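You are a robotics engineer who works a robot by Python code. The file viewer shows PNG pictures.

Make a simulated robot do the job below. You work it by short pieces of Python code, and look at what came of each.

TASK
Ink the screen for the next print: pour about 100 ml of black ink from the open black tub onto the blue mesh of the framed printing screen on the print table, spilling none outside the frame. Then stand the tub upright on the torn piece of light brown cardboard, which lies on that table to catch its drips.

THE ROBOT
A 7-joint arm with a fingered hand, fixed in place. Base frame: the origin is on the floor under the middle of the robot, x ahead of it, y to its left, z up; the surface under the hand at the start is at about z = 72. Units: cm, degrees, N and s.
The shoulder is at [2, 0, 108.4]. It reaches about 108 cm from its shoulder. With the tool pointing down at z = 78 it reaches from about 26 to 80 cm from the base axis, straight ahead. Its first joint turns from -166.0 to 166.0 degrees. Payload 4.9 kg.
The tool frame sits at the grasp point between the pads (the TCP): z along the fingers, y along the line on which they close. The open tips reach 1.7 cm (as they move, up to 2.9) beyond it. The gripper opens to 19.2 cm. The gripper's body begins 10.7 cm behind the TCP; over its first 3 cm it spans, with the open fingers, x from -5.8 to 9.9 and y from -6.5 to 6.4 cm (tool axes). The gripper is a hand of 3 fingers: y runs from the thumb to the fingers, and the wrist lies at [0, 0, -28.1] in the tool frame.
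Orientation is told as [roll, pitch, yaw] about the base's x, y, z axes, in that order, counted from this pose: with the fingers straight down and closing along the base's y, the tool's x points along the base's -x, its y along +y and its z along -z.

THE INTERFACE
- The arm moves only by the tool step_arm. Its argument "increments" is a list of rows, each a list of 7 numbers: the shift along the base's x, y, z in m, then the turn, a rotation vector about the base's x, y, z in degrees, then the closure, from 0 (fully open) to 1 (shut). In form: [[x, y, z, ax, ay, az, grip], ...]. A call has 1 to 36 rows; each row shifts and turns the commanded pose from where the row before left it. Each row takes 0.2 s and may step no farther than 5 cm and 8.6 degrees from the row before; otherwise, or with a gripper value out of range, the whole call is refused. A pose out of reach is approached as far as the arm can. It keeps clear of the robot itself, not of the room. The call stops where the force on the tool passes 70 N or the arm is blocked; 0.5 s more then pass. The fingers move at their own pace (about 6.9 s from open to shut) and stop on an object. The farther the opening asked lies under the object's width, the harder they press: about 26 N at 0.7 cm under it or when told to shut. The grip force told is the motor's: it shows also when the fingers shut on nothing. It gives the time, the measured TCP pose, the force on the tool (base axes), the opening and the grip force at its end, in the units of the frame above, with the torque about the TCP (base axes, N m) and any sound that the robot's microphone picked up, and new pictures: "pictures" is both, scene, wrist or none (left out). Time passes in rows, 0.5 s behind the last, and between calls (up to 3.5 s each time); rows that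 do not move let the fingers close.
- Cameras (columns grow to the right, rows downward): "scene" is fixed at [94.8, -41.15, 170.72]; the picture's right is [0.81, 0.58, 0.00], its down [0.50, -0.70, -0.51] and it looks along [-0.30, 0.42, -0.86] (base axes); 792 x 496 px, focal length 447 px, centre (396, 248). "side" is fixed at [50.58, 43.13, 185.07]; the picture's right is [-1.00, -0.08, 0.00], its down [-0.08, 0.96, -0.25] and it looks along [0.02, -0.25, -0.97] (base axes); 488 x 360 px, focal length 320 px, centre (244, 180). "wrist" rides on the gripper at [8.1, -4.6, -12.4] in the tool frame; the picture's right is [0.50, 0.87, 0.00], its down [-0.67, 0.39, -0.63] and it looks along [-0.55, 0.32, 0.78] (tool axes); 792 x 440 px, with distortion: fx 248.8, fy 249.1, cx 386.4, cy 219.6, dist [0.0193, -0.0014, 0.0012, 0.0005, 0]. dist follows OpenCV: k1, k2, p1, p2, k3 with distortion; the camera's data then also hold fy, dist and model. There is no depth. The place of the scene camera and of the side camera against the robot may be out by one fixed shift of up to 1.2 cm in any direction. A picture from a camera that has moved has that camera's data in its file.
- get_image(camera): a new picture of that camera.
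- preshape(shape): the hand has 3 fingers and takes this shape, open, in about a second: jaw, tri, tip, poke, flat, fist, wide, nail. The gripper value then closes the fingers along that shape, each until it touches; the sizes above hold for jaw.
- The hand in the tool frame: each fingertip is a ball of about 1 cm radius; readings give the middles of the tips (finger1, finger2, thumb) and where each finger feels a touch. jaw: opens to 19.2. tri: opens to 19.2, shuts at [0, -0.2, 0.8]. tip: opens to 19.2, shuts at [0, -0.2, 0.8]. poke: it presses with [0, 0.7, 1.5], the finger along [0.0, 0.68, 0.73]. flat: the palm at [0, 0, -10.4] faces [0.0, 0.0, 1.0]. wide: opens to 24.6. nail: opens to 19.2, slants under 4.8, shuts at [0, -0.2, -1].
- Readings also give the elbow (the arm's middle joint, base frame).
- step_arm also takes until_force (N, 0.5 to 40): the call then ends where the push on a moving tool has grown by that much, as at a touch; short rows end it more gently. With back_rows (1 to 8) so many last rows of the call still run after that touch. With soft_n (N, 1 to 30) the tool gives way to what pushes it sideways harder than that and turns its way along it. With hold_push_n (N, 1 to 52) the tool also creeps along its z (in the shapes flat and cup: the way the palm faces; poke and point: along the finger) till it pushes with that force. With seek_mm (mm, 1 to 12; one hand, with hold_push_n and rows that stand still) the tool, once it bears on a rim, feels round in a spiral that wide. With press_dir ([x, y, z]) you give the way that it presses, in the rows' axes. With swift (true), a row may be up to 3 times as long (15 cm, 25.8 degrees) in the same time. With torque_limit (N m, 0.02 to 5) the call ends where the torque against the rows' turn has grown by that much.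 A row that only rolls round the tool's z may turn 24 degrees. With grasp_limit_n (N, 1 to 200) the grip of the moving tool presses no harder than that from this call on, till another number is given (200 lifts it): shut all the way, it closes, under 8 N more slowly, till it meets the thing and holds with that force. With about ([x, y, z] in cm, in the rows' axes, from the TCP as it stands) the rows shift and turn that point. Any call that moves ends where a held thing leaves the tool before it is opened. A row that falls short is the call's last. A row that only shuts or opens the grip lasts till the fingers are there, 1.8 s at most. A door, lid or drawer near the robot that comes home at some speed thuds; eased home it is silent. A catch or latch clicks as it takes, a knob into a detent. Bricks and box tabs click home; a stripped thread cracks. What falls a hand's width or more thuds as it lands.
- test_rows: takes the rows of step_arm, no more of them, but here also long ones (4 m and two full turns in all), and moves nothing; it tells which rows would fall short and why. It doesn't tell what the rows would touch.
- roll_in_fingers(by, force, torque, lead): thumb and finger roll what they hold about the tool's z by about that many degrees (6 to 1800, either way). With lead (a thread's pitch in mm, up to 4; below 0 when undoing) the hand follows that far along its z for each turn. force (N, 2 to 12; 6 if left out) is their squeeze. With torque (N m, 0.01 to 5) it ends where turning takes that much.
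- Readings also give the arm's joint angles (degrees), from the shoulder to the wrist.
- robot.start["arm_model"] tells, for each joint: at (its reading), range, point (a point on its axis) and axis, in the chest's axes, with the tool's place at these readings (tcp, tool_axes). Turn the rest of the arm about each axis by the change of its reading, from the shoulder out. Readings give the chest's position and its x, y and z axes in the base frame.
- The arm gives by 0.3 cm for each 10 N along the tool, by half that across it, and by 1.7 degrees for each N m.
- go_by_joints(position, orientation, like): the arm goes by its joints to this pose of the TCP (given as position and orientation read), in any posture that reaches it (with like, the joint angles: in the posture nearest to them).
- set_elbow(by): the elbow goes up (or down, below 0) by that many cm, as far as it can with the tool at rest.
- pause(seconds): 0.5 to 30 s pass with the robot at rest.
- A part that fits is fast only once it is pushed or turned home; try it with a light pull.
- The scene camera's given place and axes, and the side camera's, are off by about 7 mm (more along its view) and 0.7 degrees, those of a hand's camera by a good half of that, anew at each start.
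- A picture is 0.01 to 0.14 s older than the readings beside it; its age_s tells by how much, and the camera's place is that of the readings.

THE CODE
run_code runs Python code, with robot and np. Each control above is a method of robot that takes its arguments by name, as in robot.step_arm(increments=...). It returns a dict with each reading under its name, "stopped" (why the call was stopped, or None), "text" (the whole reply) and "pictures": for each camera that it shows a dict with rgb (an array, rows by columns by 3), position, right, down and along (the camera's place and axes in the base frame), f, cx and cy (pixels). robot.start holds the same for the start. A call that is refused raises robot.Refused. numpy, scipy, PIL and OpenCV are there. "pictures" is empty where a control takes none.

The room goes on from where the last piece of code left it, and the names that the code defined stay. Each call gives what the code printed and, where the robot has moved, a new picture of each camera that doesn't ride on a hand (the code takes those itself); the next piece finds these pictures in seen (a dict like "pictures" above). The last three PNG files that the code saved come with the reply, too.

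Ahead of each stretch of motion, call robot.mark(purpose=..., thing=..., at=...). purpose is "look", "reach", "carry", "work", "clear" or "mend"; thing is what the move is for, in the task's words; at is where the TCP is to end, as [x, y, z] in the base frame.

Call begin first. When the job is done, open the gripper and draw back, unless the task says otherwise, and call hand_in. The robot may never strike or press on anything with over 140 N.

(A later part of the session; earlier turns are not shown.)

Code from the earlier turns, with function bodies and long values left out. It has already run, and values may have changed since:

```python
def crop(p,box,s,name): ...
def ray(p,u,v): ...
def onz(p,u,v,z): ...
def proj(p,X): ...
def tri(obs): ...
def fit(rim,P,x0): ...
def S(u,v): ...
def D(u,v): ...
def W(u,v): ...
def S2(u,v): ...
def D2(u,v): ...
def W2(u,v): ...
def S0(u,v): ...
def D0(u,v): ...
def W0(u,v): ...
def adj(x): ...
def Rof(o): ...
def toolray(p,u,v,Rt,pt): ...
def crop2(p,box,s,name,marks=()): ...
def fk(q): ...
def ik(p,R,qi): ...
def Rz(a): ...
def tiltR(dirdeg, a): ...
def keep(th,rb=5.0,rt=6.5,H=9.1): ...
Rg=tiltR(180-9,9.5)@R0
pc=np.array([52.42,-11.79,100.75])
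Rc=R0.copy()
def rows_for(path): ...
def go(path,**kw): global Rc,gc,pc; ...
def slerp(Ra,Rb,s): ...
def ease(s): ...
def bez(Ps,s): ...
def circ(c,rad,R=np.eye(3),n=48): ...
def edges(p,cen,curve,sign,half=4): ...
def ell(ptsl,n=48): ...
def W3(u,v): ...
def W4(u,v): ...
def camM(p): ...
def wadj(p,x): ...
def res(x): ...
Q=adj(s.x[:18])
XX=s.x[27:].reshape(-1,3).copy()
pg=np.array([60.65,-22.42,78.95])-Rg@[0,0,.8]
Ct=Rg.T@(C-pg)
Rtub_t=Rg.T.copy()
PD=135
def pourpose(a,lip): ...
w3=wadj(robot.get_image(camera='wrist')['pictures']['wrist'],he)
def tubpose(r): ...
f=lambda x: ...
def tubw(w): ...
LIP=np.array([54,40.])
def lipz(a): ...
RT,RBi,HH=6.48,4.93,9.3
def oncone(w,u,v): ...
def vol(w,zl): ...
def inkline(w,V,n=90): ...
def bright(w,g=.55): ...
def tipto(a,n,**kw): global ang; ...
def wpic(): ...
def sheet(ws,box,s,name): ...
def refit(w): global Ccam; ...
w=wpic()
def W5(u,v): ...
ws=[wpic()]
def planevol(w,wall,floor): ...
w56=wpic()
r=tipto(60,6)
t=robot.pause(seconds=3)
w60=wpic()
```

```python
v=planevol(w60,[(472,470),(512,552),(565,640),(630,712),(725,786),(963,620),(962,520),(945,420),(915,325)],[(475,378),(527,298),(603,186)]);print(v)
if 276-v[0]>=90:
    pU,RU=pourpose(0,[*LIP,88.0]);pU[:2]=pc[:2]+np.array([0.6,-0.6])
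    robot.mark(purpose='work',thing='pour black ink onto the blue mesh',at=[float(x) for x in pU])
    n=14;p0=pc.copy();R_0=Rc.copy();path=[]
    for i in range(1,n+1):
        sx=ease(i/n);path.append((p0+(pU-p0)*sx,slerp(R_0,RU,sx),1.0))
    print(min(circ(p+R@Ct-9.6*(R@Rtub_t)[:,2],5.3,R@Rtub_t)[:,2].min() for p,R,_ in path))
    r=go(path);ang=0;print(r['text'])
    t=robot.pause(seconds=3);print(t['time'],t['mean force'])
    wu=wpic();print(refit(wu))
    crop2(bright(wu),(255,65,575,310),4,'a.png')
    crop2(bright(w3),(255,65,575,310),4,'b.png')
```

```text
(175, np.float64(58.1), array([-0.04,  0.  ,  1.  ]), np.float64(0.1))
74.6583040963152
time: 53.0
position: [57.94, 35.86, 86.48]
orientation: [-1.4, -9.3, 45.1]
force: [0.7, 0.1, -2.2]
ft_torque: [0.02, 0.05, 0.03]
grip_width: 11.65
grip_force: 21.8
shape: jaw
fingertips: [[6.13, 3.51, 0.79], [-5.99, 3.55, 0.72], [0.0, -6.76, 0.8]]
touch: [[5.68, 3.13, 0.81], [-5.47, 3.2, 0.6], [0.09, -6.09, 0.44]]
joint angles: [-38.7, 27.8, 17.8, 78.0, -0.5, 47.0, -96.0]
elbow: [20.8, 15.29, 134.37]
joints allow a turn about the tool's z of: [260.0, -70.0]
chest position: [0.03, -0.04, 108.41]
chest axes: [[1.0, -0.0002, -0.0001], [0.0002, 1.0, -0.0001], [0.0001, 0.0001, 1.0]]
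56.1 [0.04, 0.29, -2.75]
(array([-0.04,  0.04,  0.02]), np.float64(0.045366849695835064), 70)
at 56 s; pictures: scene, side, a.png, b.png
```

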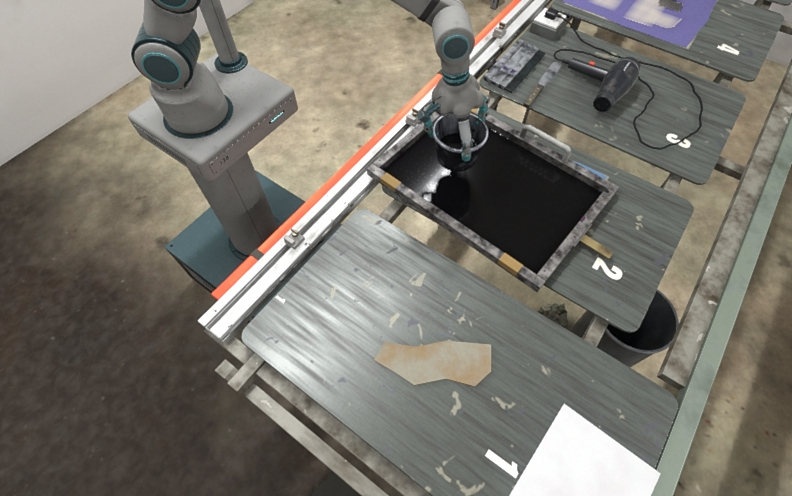

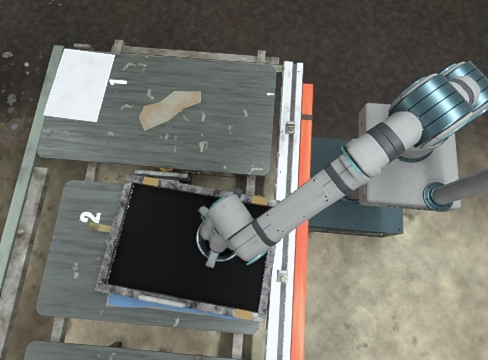

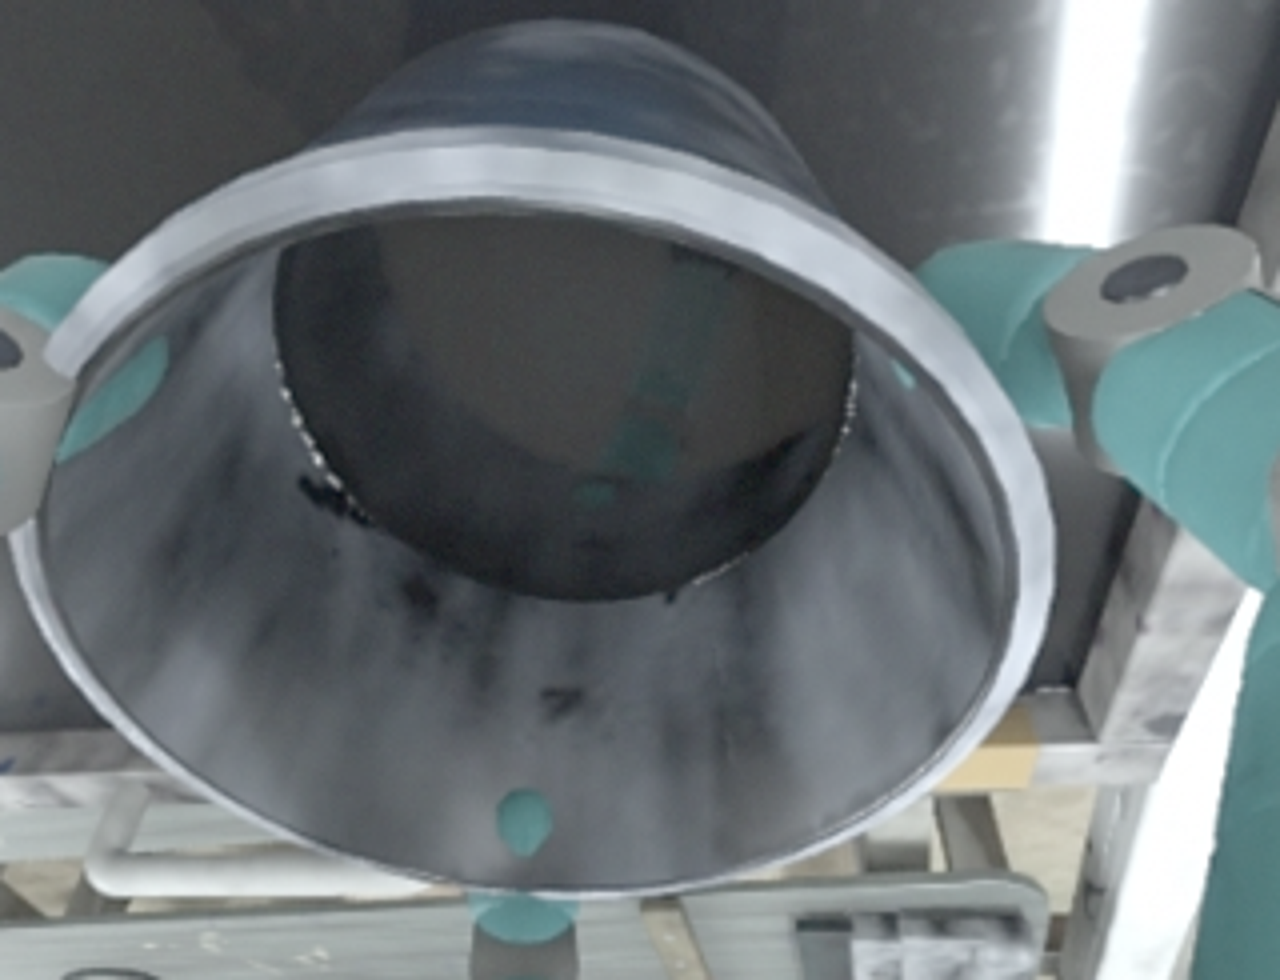

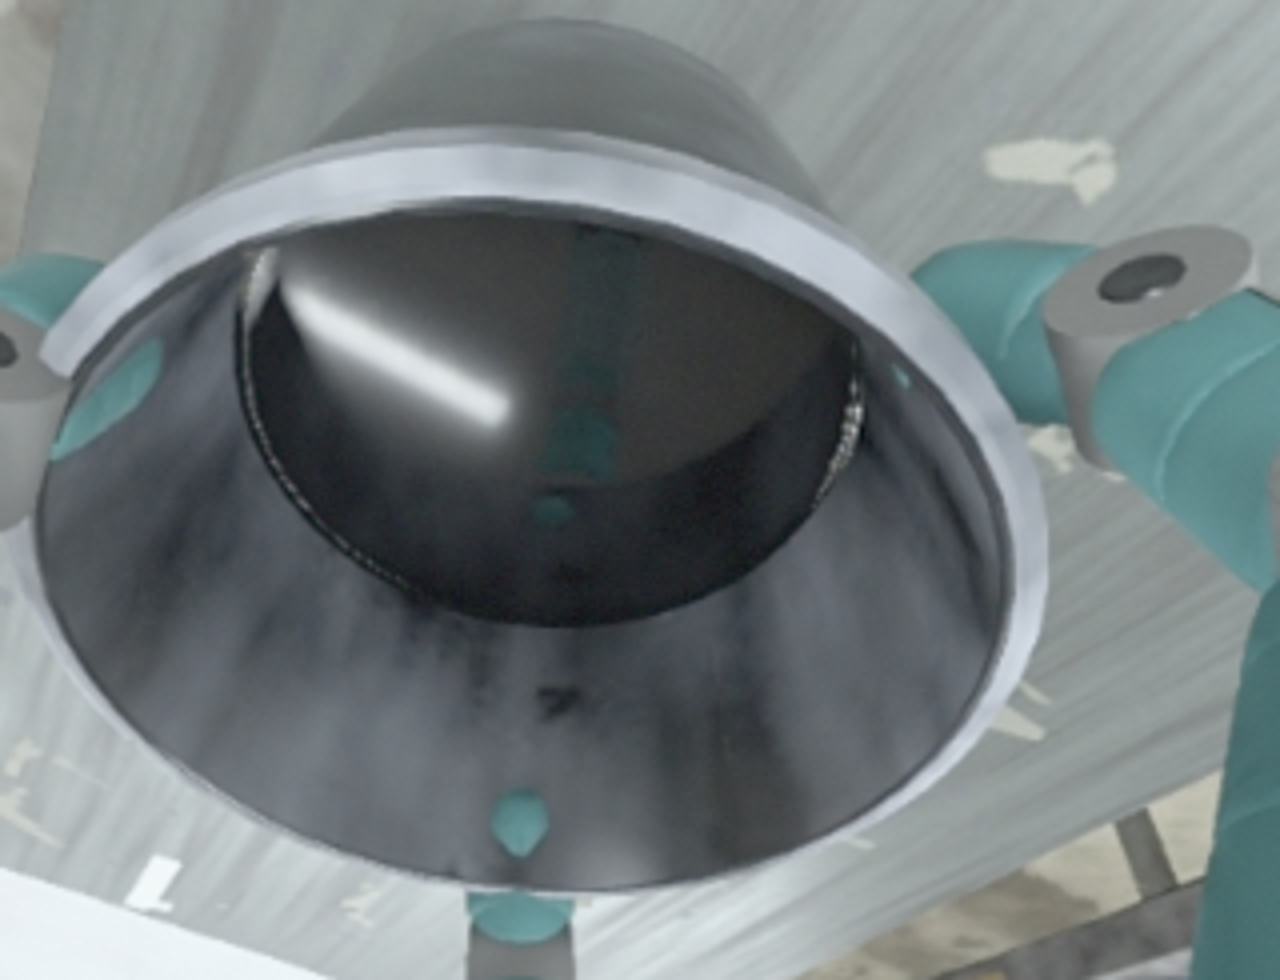

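```python
pP=np.array([83.8,-12.55,pg[2]+0.25])
n=28;p0=pc.copy();path=[]
for i in range(1,n+1):
    t=i/n;sx=ease(min(1,t/0.92));sz=ease(np.clip((t-.62)/.38,0,1))
    p=p0+(pP+[0,0,1.3]-p0)*np.array([sx,sx,sz]);path.append((p,Rz((PD-90)*(1-sx))@Rg,1.0))
tr=robot.test_rows(increments=rows_for(path+[(pP-[0,0,.5],Rg,1.0)]));print(tr['text'])
assert 'every row is in reach' in tr['text']
robot.mark(purpose='carry',thing='open black tub',at=[float(v) for v in pP])
r=go(path);print(r['text'])
w=wpic();print(refit(w));c,Rb=tubw(w);print(c,Rb[:,2])
crop2(w,(0,0,792,440),2,'a.png',proj(w,XX[:8]))
sc=robot.get_image(camera='scene')['pictures']['scene']
crop2(sc,(350,290,520,420),6,'b.png',np.r_[proj(Q['scene'],XX[:8]),proj(Q['scene'],circ(c-9.6*Rb[:,2],5.27))])
```

```text
every row is in reach
fingertips at the last pose, as now bent (base frame): [[77.9, -9.0, 77.7], [89.8, -8.9, 79.7], [83.9, -19.2, 78.9]]
time: 61.9
position: [83.84, -12.47, 81.35]
orientation: [-1.9, -9.3, 0.2]
force: [0.2, 0.1, -1.9]
ft_torque: [-0.03, 0.02, -0.01]
grip_width: 11.65
grip_force: 21.4
shape: jaw
fingertips: [[6.04, 3.43, 0.89], [-5.99, 3.55, 0.72], [0.0, -6.76, 0.8]]
touch: [[5.42, 3.16, 0.82], [-5.44, 3.17, 0.61], [0.0, -6.12, 0.43]]
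joint angles: [3.5, 73.7, 0.5, 28.8, -1.3, 67.7, -93.3]
elbow: [37.9, -2.48, 114.72]
joints allow a turn about the tool's z of: [260.0, -80.0]
chest position: [0.04, -0.05, 108.41]
chest axes: [[1.0, -0.0002, -0.0002], [0.0002, 1.0, 0.0], [0.0002, 0.0, 1.0]]
(array([-0.01,  0.02,  0.05]), np.float64(0.05358766826547982), 71)
[ 83.86 -12.45  83.06] [-0.    0.01  1.  ]
at 63 s; pictures: scene, side, a.png, b.png
```

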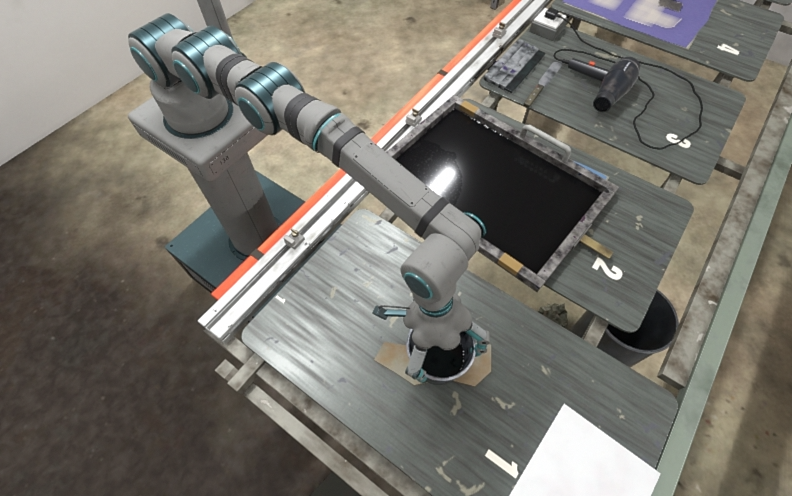

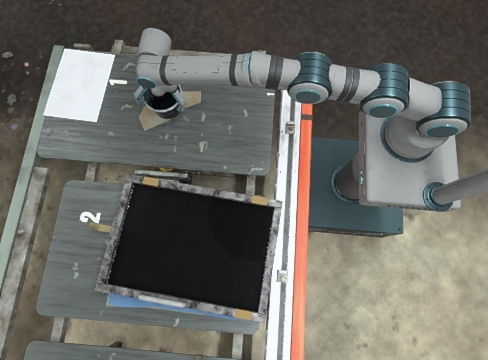

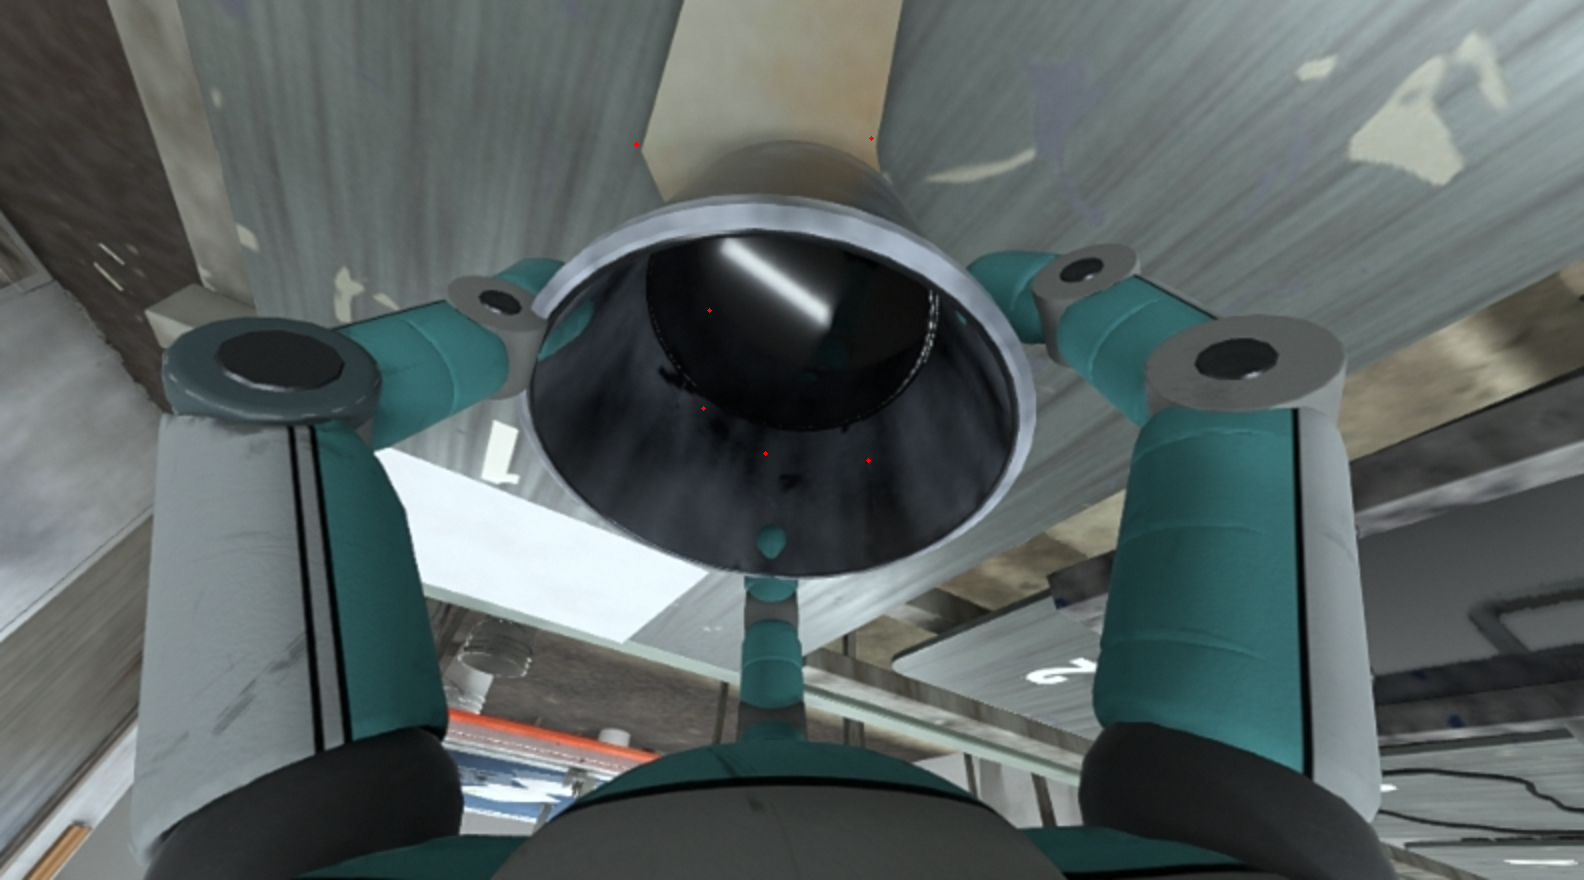

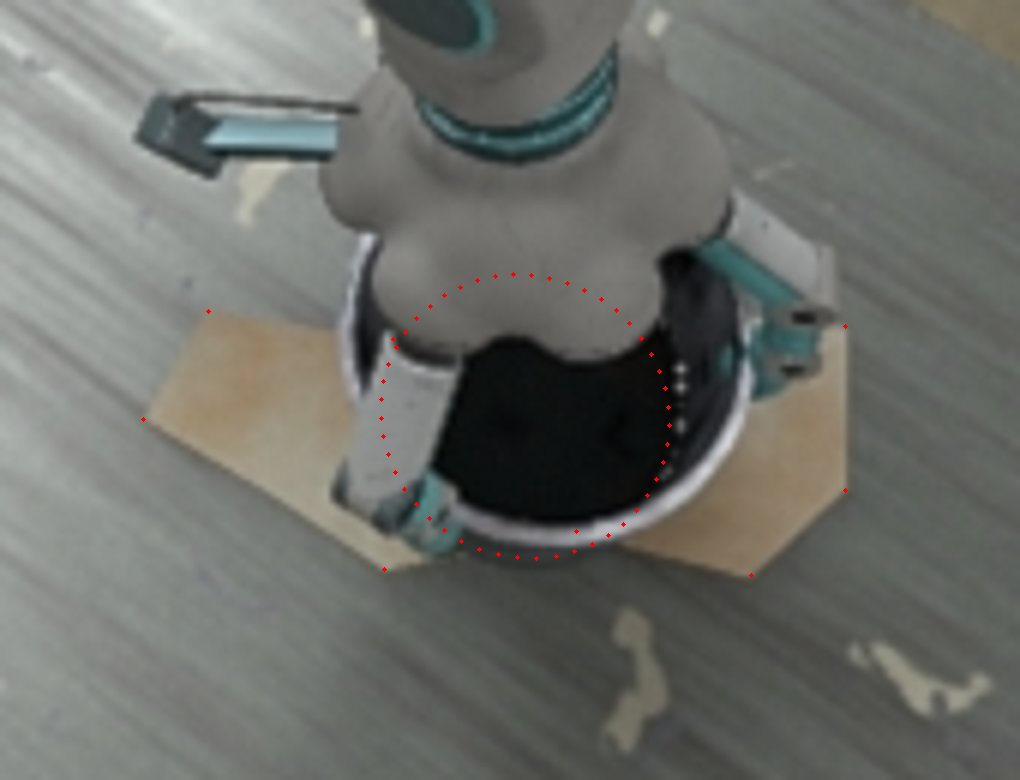

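```python
p0=pc.copy();dz=np.cumsum([.35,.35,.25,.2,.15,.15,.15,.15,.15])
path=[(p0+np.array([.1*min(1,z/.9),.15*min(1,z/.9),-z]),Rg,1.0) for z in dz]
r=go(path,until_force=3.0);print(r['text'])
```

```text
STOPPED stopped in row 7: the force on the tool changed by as much as was asked; the commanded pose now lies on the row's line, as far along as the tool got
time: 64.7
position: [83.84, -12.22, 80.26]
orientation: [-1.8, -9.2, 0.1]
force: [-0.5, -0.1, -1.3]
ft_torque: [0.08, 0.03, 0.0]
grip_width: 11.65
grip_force: 22.3
shape: jaw
fingertips: [[6.04, 3.43, 0.89], [-5.99, 3.55, 0.72], [0.0, -6.76, 0.8]]
touch: [[5.67, 3.12, 0.77], [-5.49, 3.13, 0.57], [-0.04, -6.12, 0.41]]
joint angles: [3.4, 74.9, 0.4, 28.1, -1.2, 67.2, -93.2]
elbow: [38.03, -2.25, 113.98]
joints allow a turn about the tool's z of: [260.0, -80.0]
chest position: [0.03, -0.05, 108.41]
chest axes: [[1.0, -0.0002, -0.0001], [0.0002, 1.0, 0.0], [0.0001, 0.0, 1.0]]
stopped in row 7: the force on the tool changed by as much as was asked; the commanded pose now lies on the row's line, as far along as the tool got
at 65 s; pictures: scene, side
```

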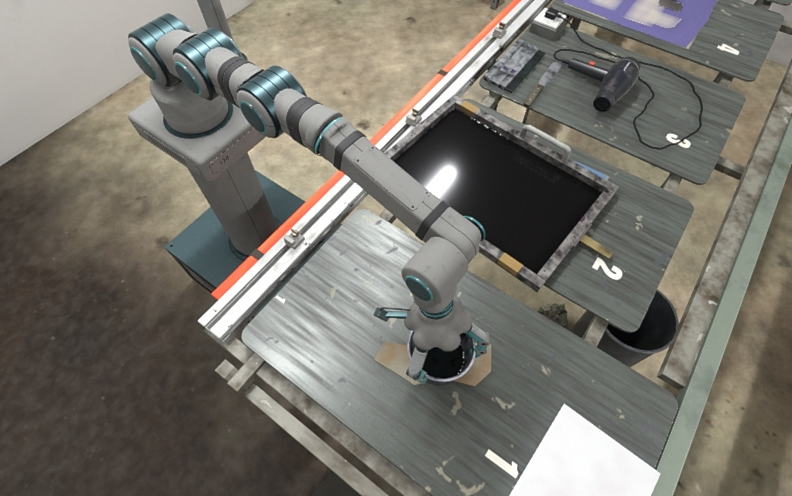

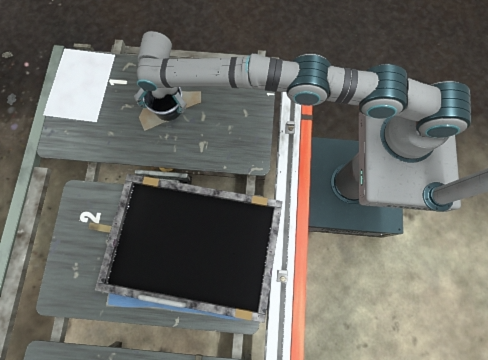

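```python
pE=pc+np.array([-9,1,19.])
robot.mark(purpose='clear',thing='open black tub',at=[float(v) for v in pE])
p1=pc-[0,0,.08];R1=Rc.copy()
r=go([(p1,R1,1.0),(p1,R1,0.2),(p1,R1,0.0)]);print(r['text'])
if r['grip_width']>17.5:
    n=12;p0=pc.copy()
    r=go([(bez([p0,p0+[-.2,0,9],p0+[-1,0,15],pE],ease(i/n)),R1,0.0) for i in range(1,n+1)]);print(r['text'])
w=wpic();crop2(w,(0,0,792,440),2,'a.png')
sc=robot.get_image(camera='scene')['pictures']['scene'];sd=robot.get_image(camera='side')['pictures']['side']
crop2(sc,(230,70,700,440),3,'b.png');crop2(sd,(30,40,330,350),4,'c.png')
```

```text
time: 67.3
position: [83.84, -12.38, 80.13]
orientation: [-1.8, -9.3, 0.2]
force: [-0.1, 0.3, 0.1]
mean force: [0.2, 0.07, -0.05]
ft_torque: [-0.04, 0.01, 0.02]
grip_width: 19.13
grip_force: 0.1
shape: jaw
fingertips: [[9.15, 5.25, 0.78], [-9.19, 5.31, 0.79], [0.02, -10.55, 0.66]]
joint angles: [3.4, 75.3, 0.2, 27.8, -1.3, 67.3, -93.2]
elbow: [37.94, -2.32, 113.52]
joints allow a turn about the tool's z of: [260.0, -80.0]
chest position: [0.03, -0.05, 108.41]
chest axes: [[1.0, -0.0002, -0.0001], [0.0002, 1.0, 0.0], [0.0001, 0.0, 1.0]]
time: 70.2
position: [75.0, -11.27, 99.29]
orientation: [-1.8, -9.4, 0.2]
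force: [0.5, 1.2, -0.5]
ft_torque: [0.04, -0.02, -0.01]
grip_width: 19.13
grip_force: 0.0
shape: jaw
fingertips: [[9.15, 5.25, 0.78], [-9.19, 5.31, 0.79], [0.02, -10.55, 0.66]]
joint angles: [3.0, 38.0, 7.7, 57.4, -1.4, 67.5, -92.7]
elbow: [28.85, -1.58, 132.3]
joints allow a turn about the tool's z of: [260.0, -80.0]
chest position: [0.03, -0.05, 108.41]
chest axes: [[1.0, -0.0002, -0.0001], [0.0002, 1.0, 0.0], [0.0001, 0.0, 1.0]]
at 70 s; pictures: scene, side, a.png, b.png, c.png
```

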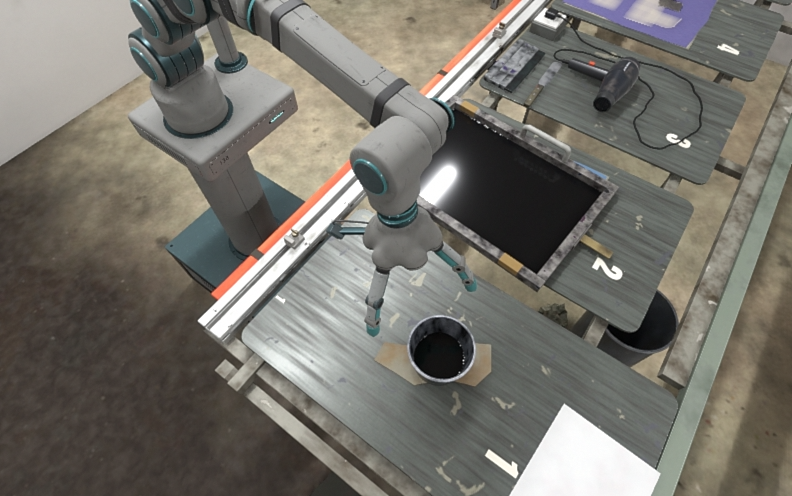

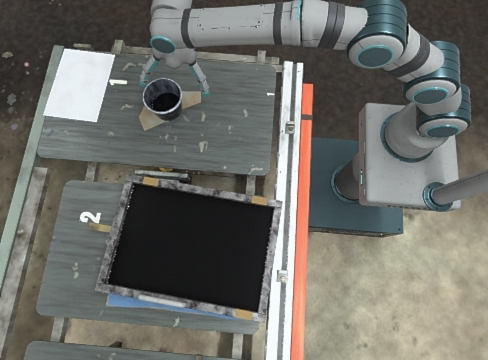

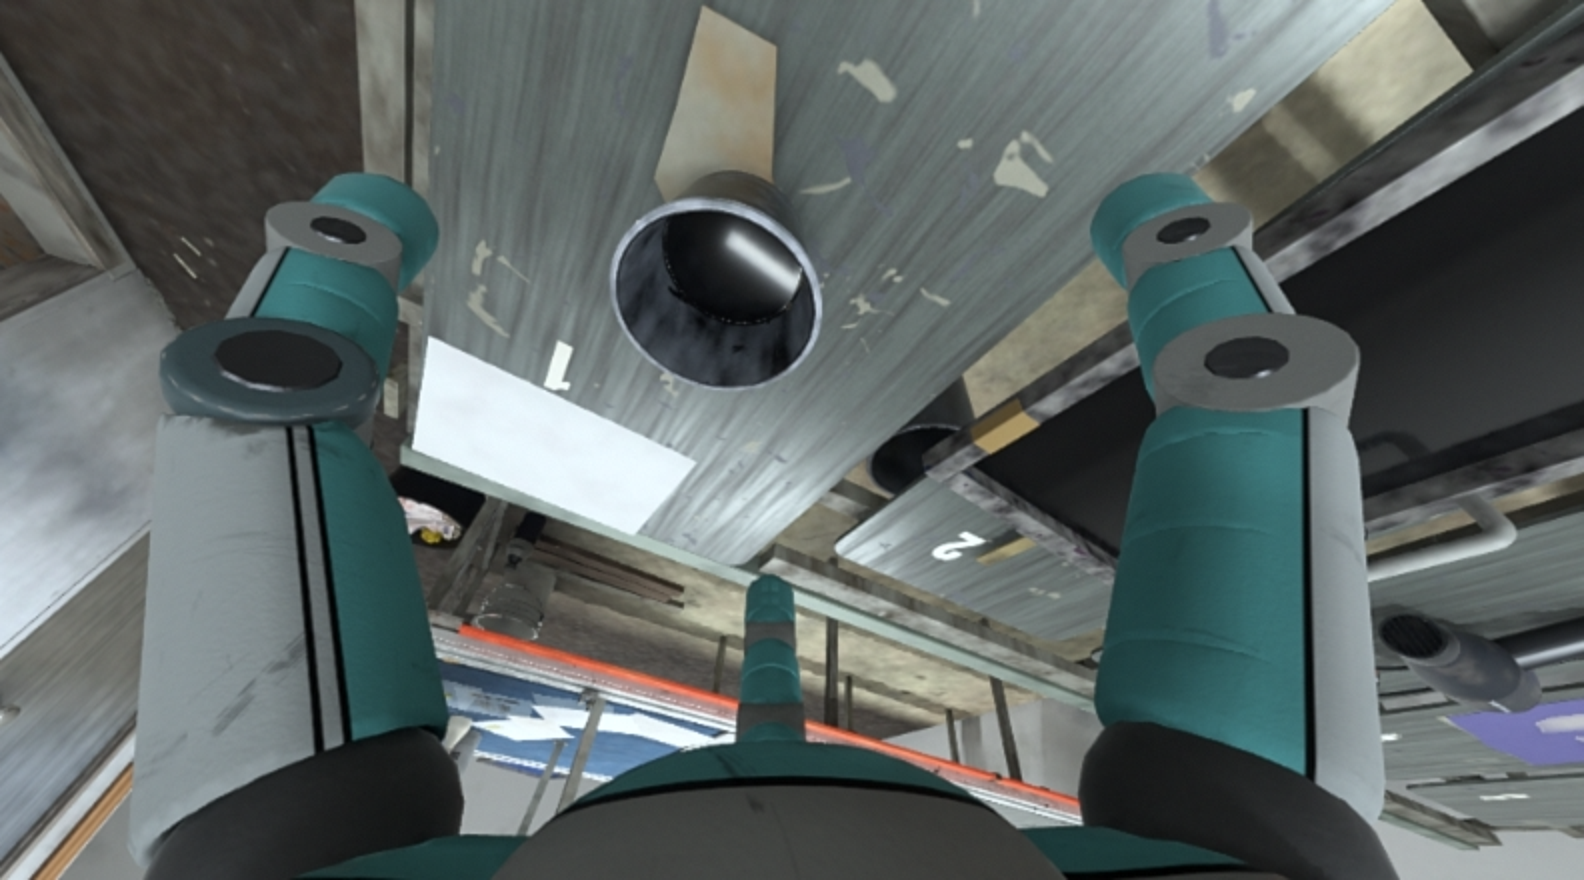

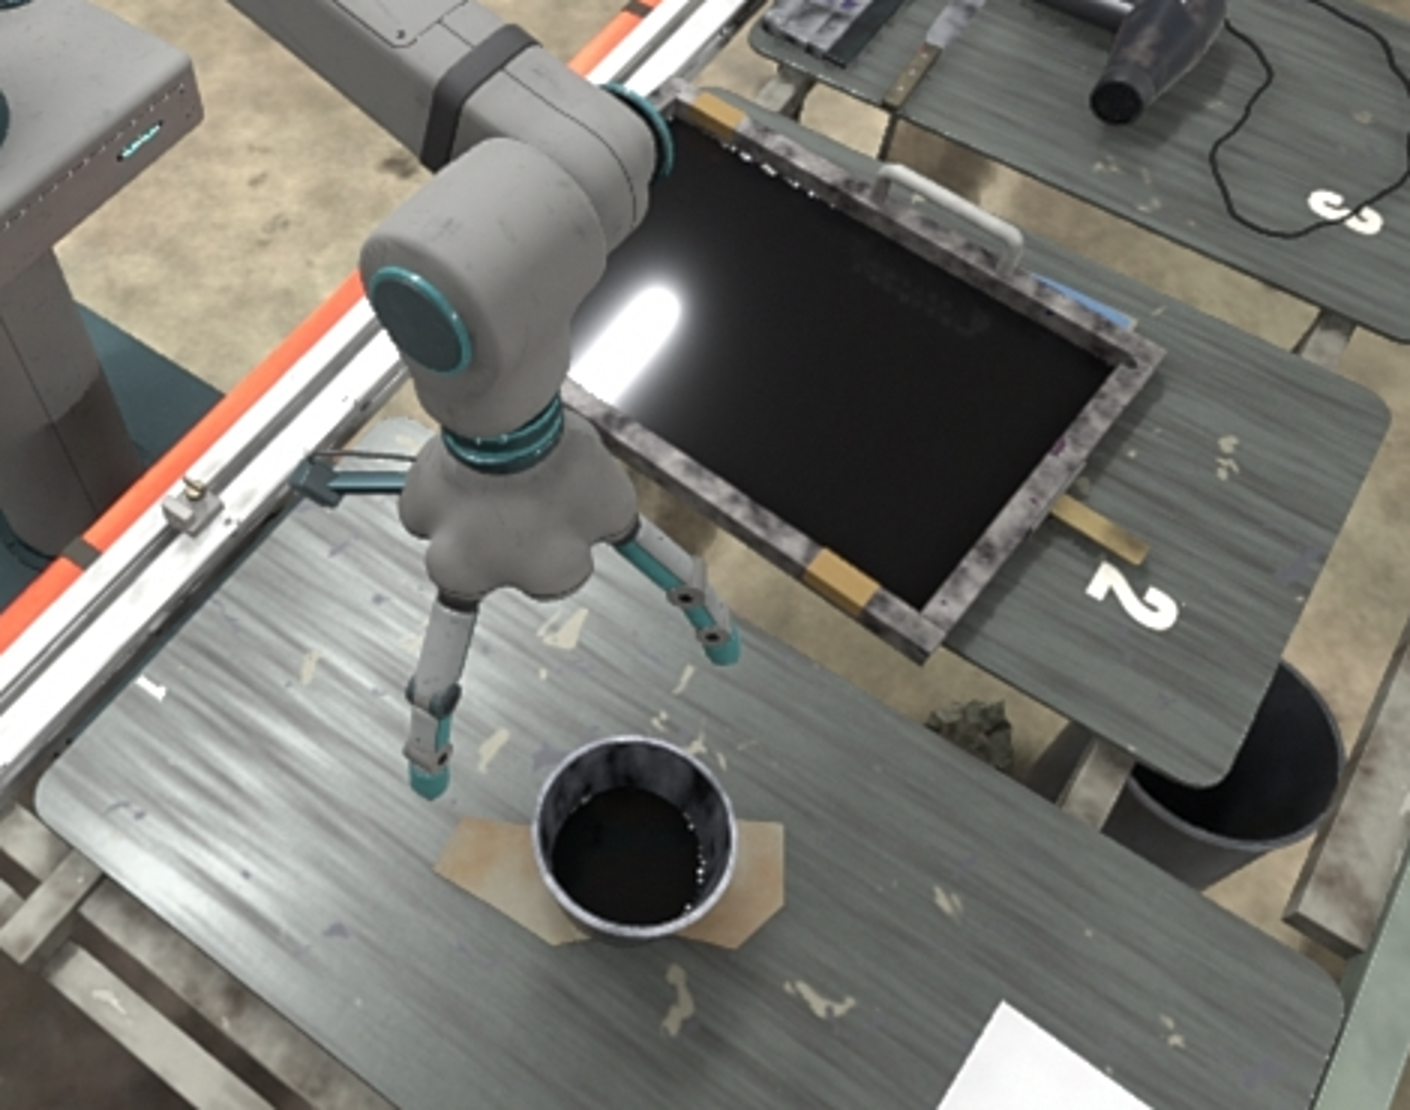

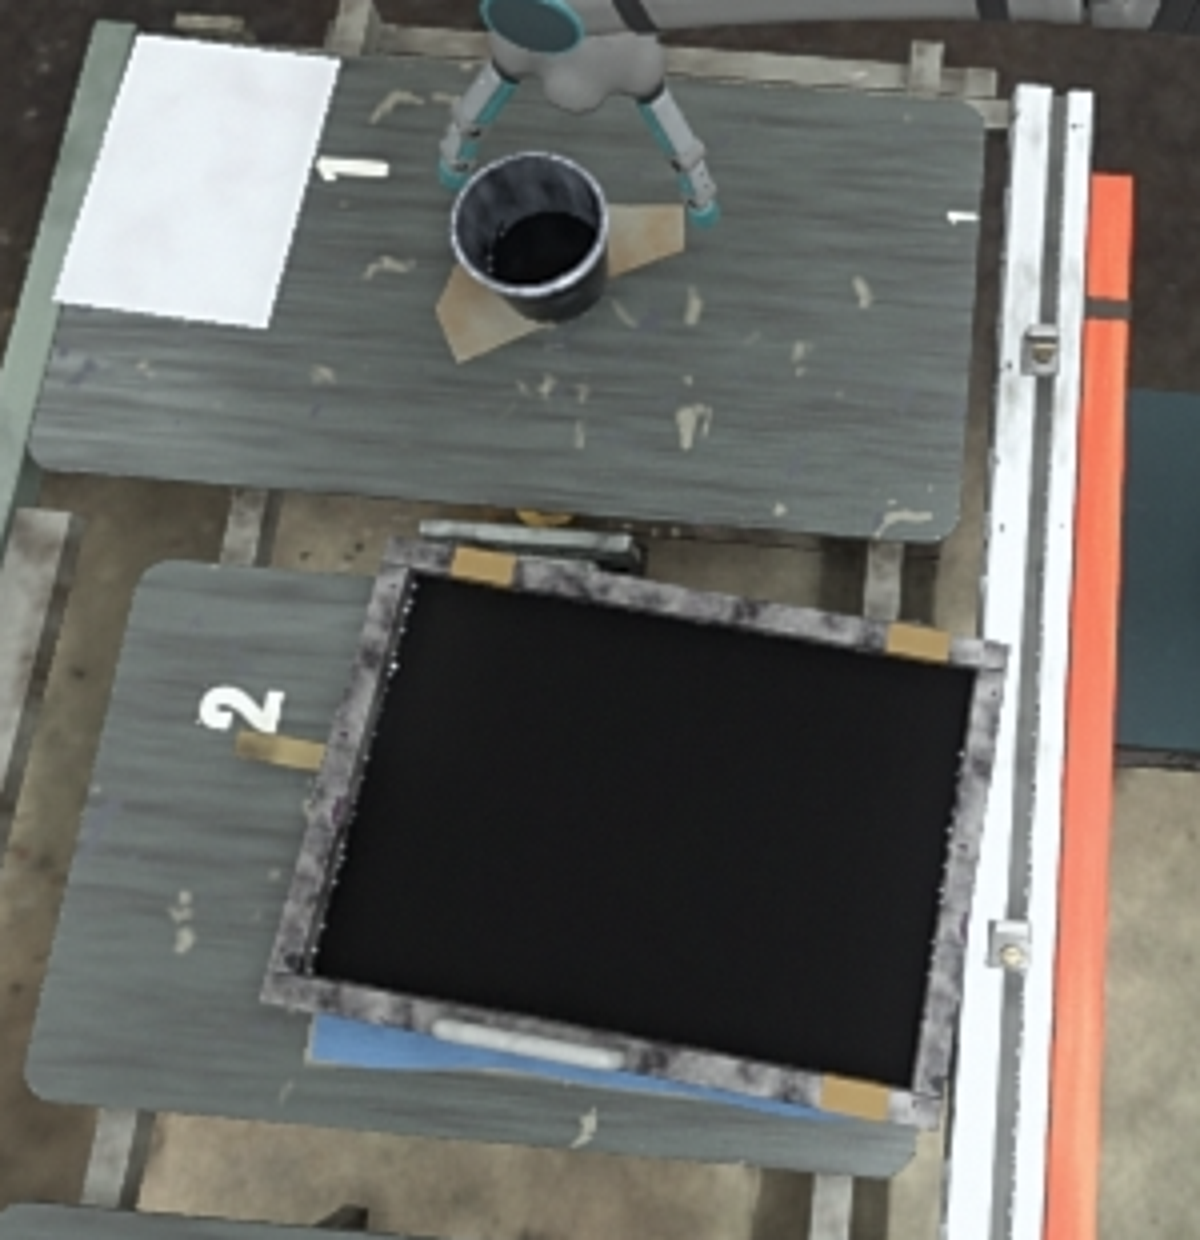

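Request:
hand_in()

```text
Handed in.
```

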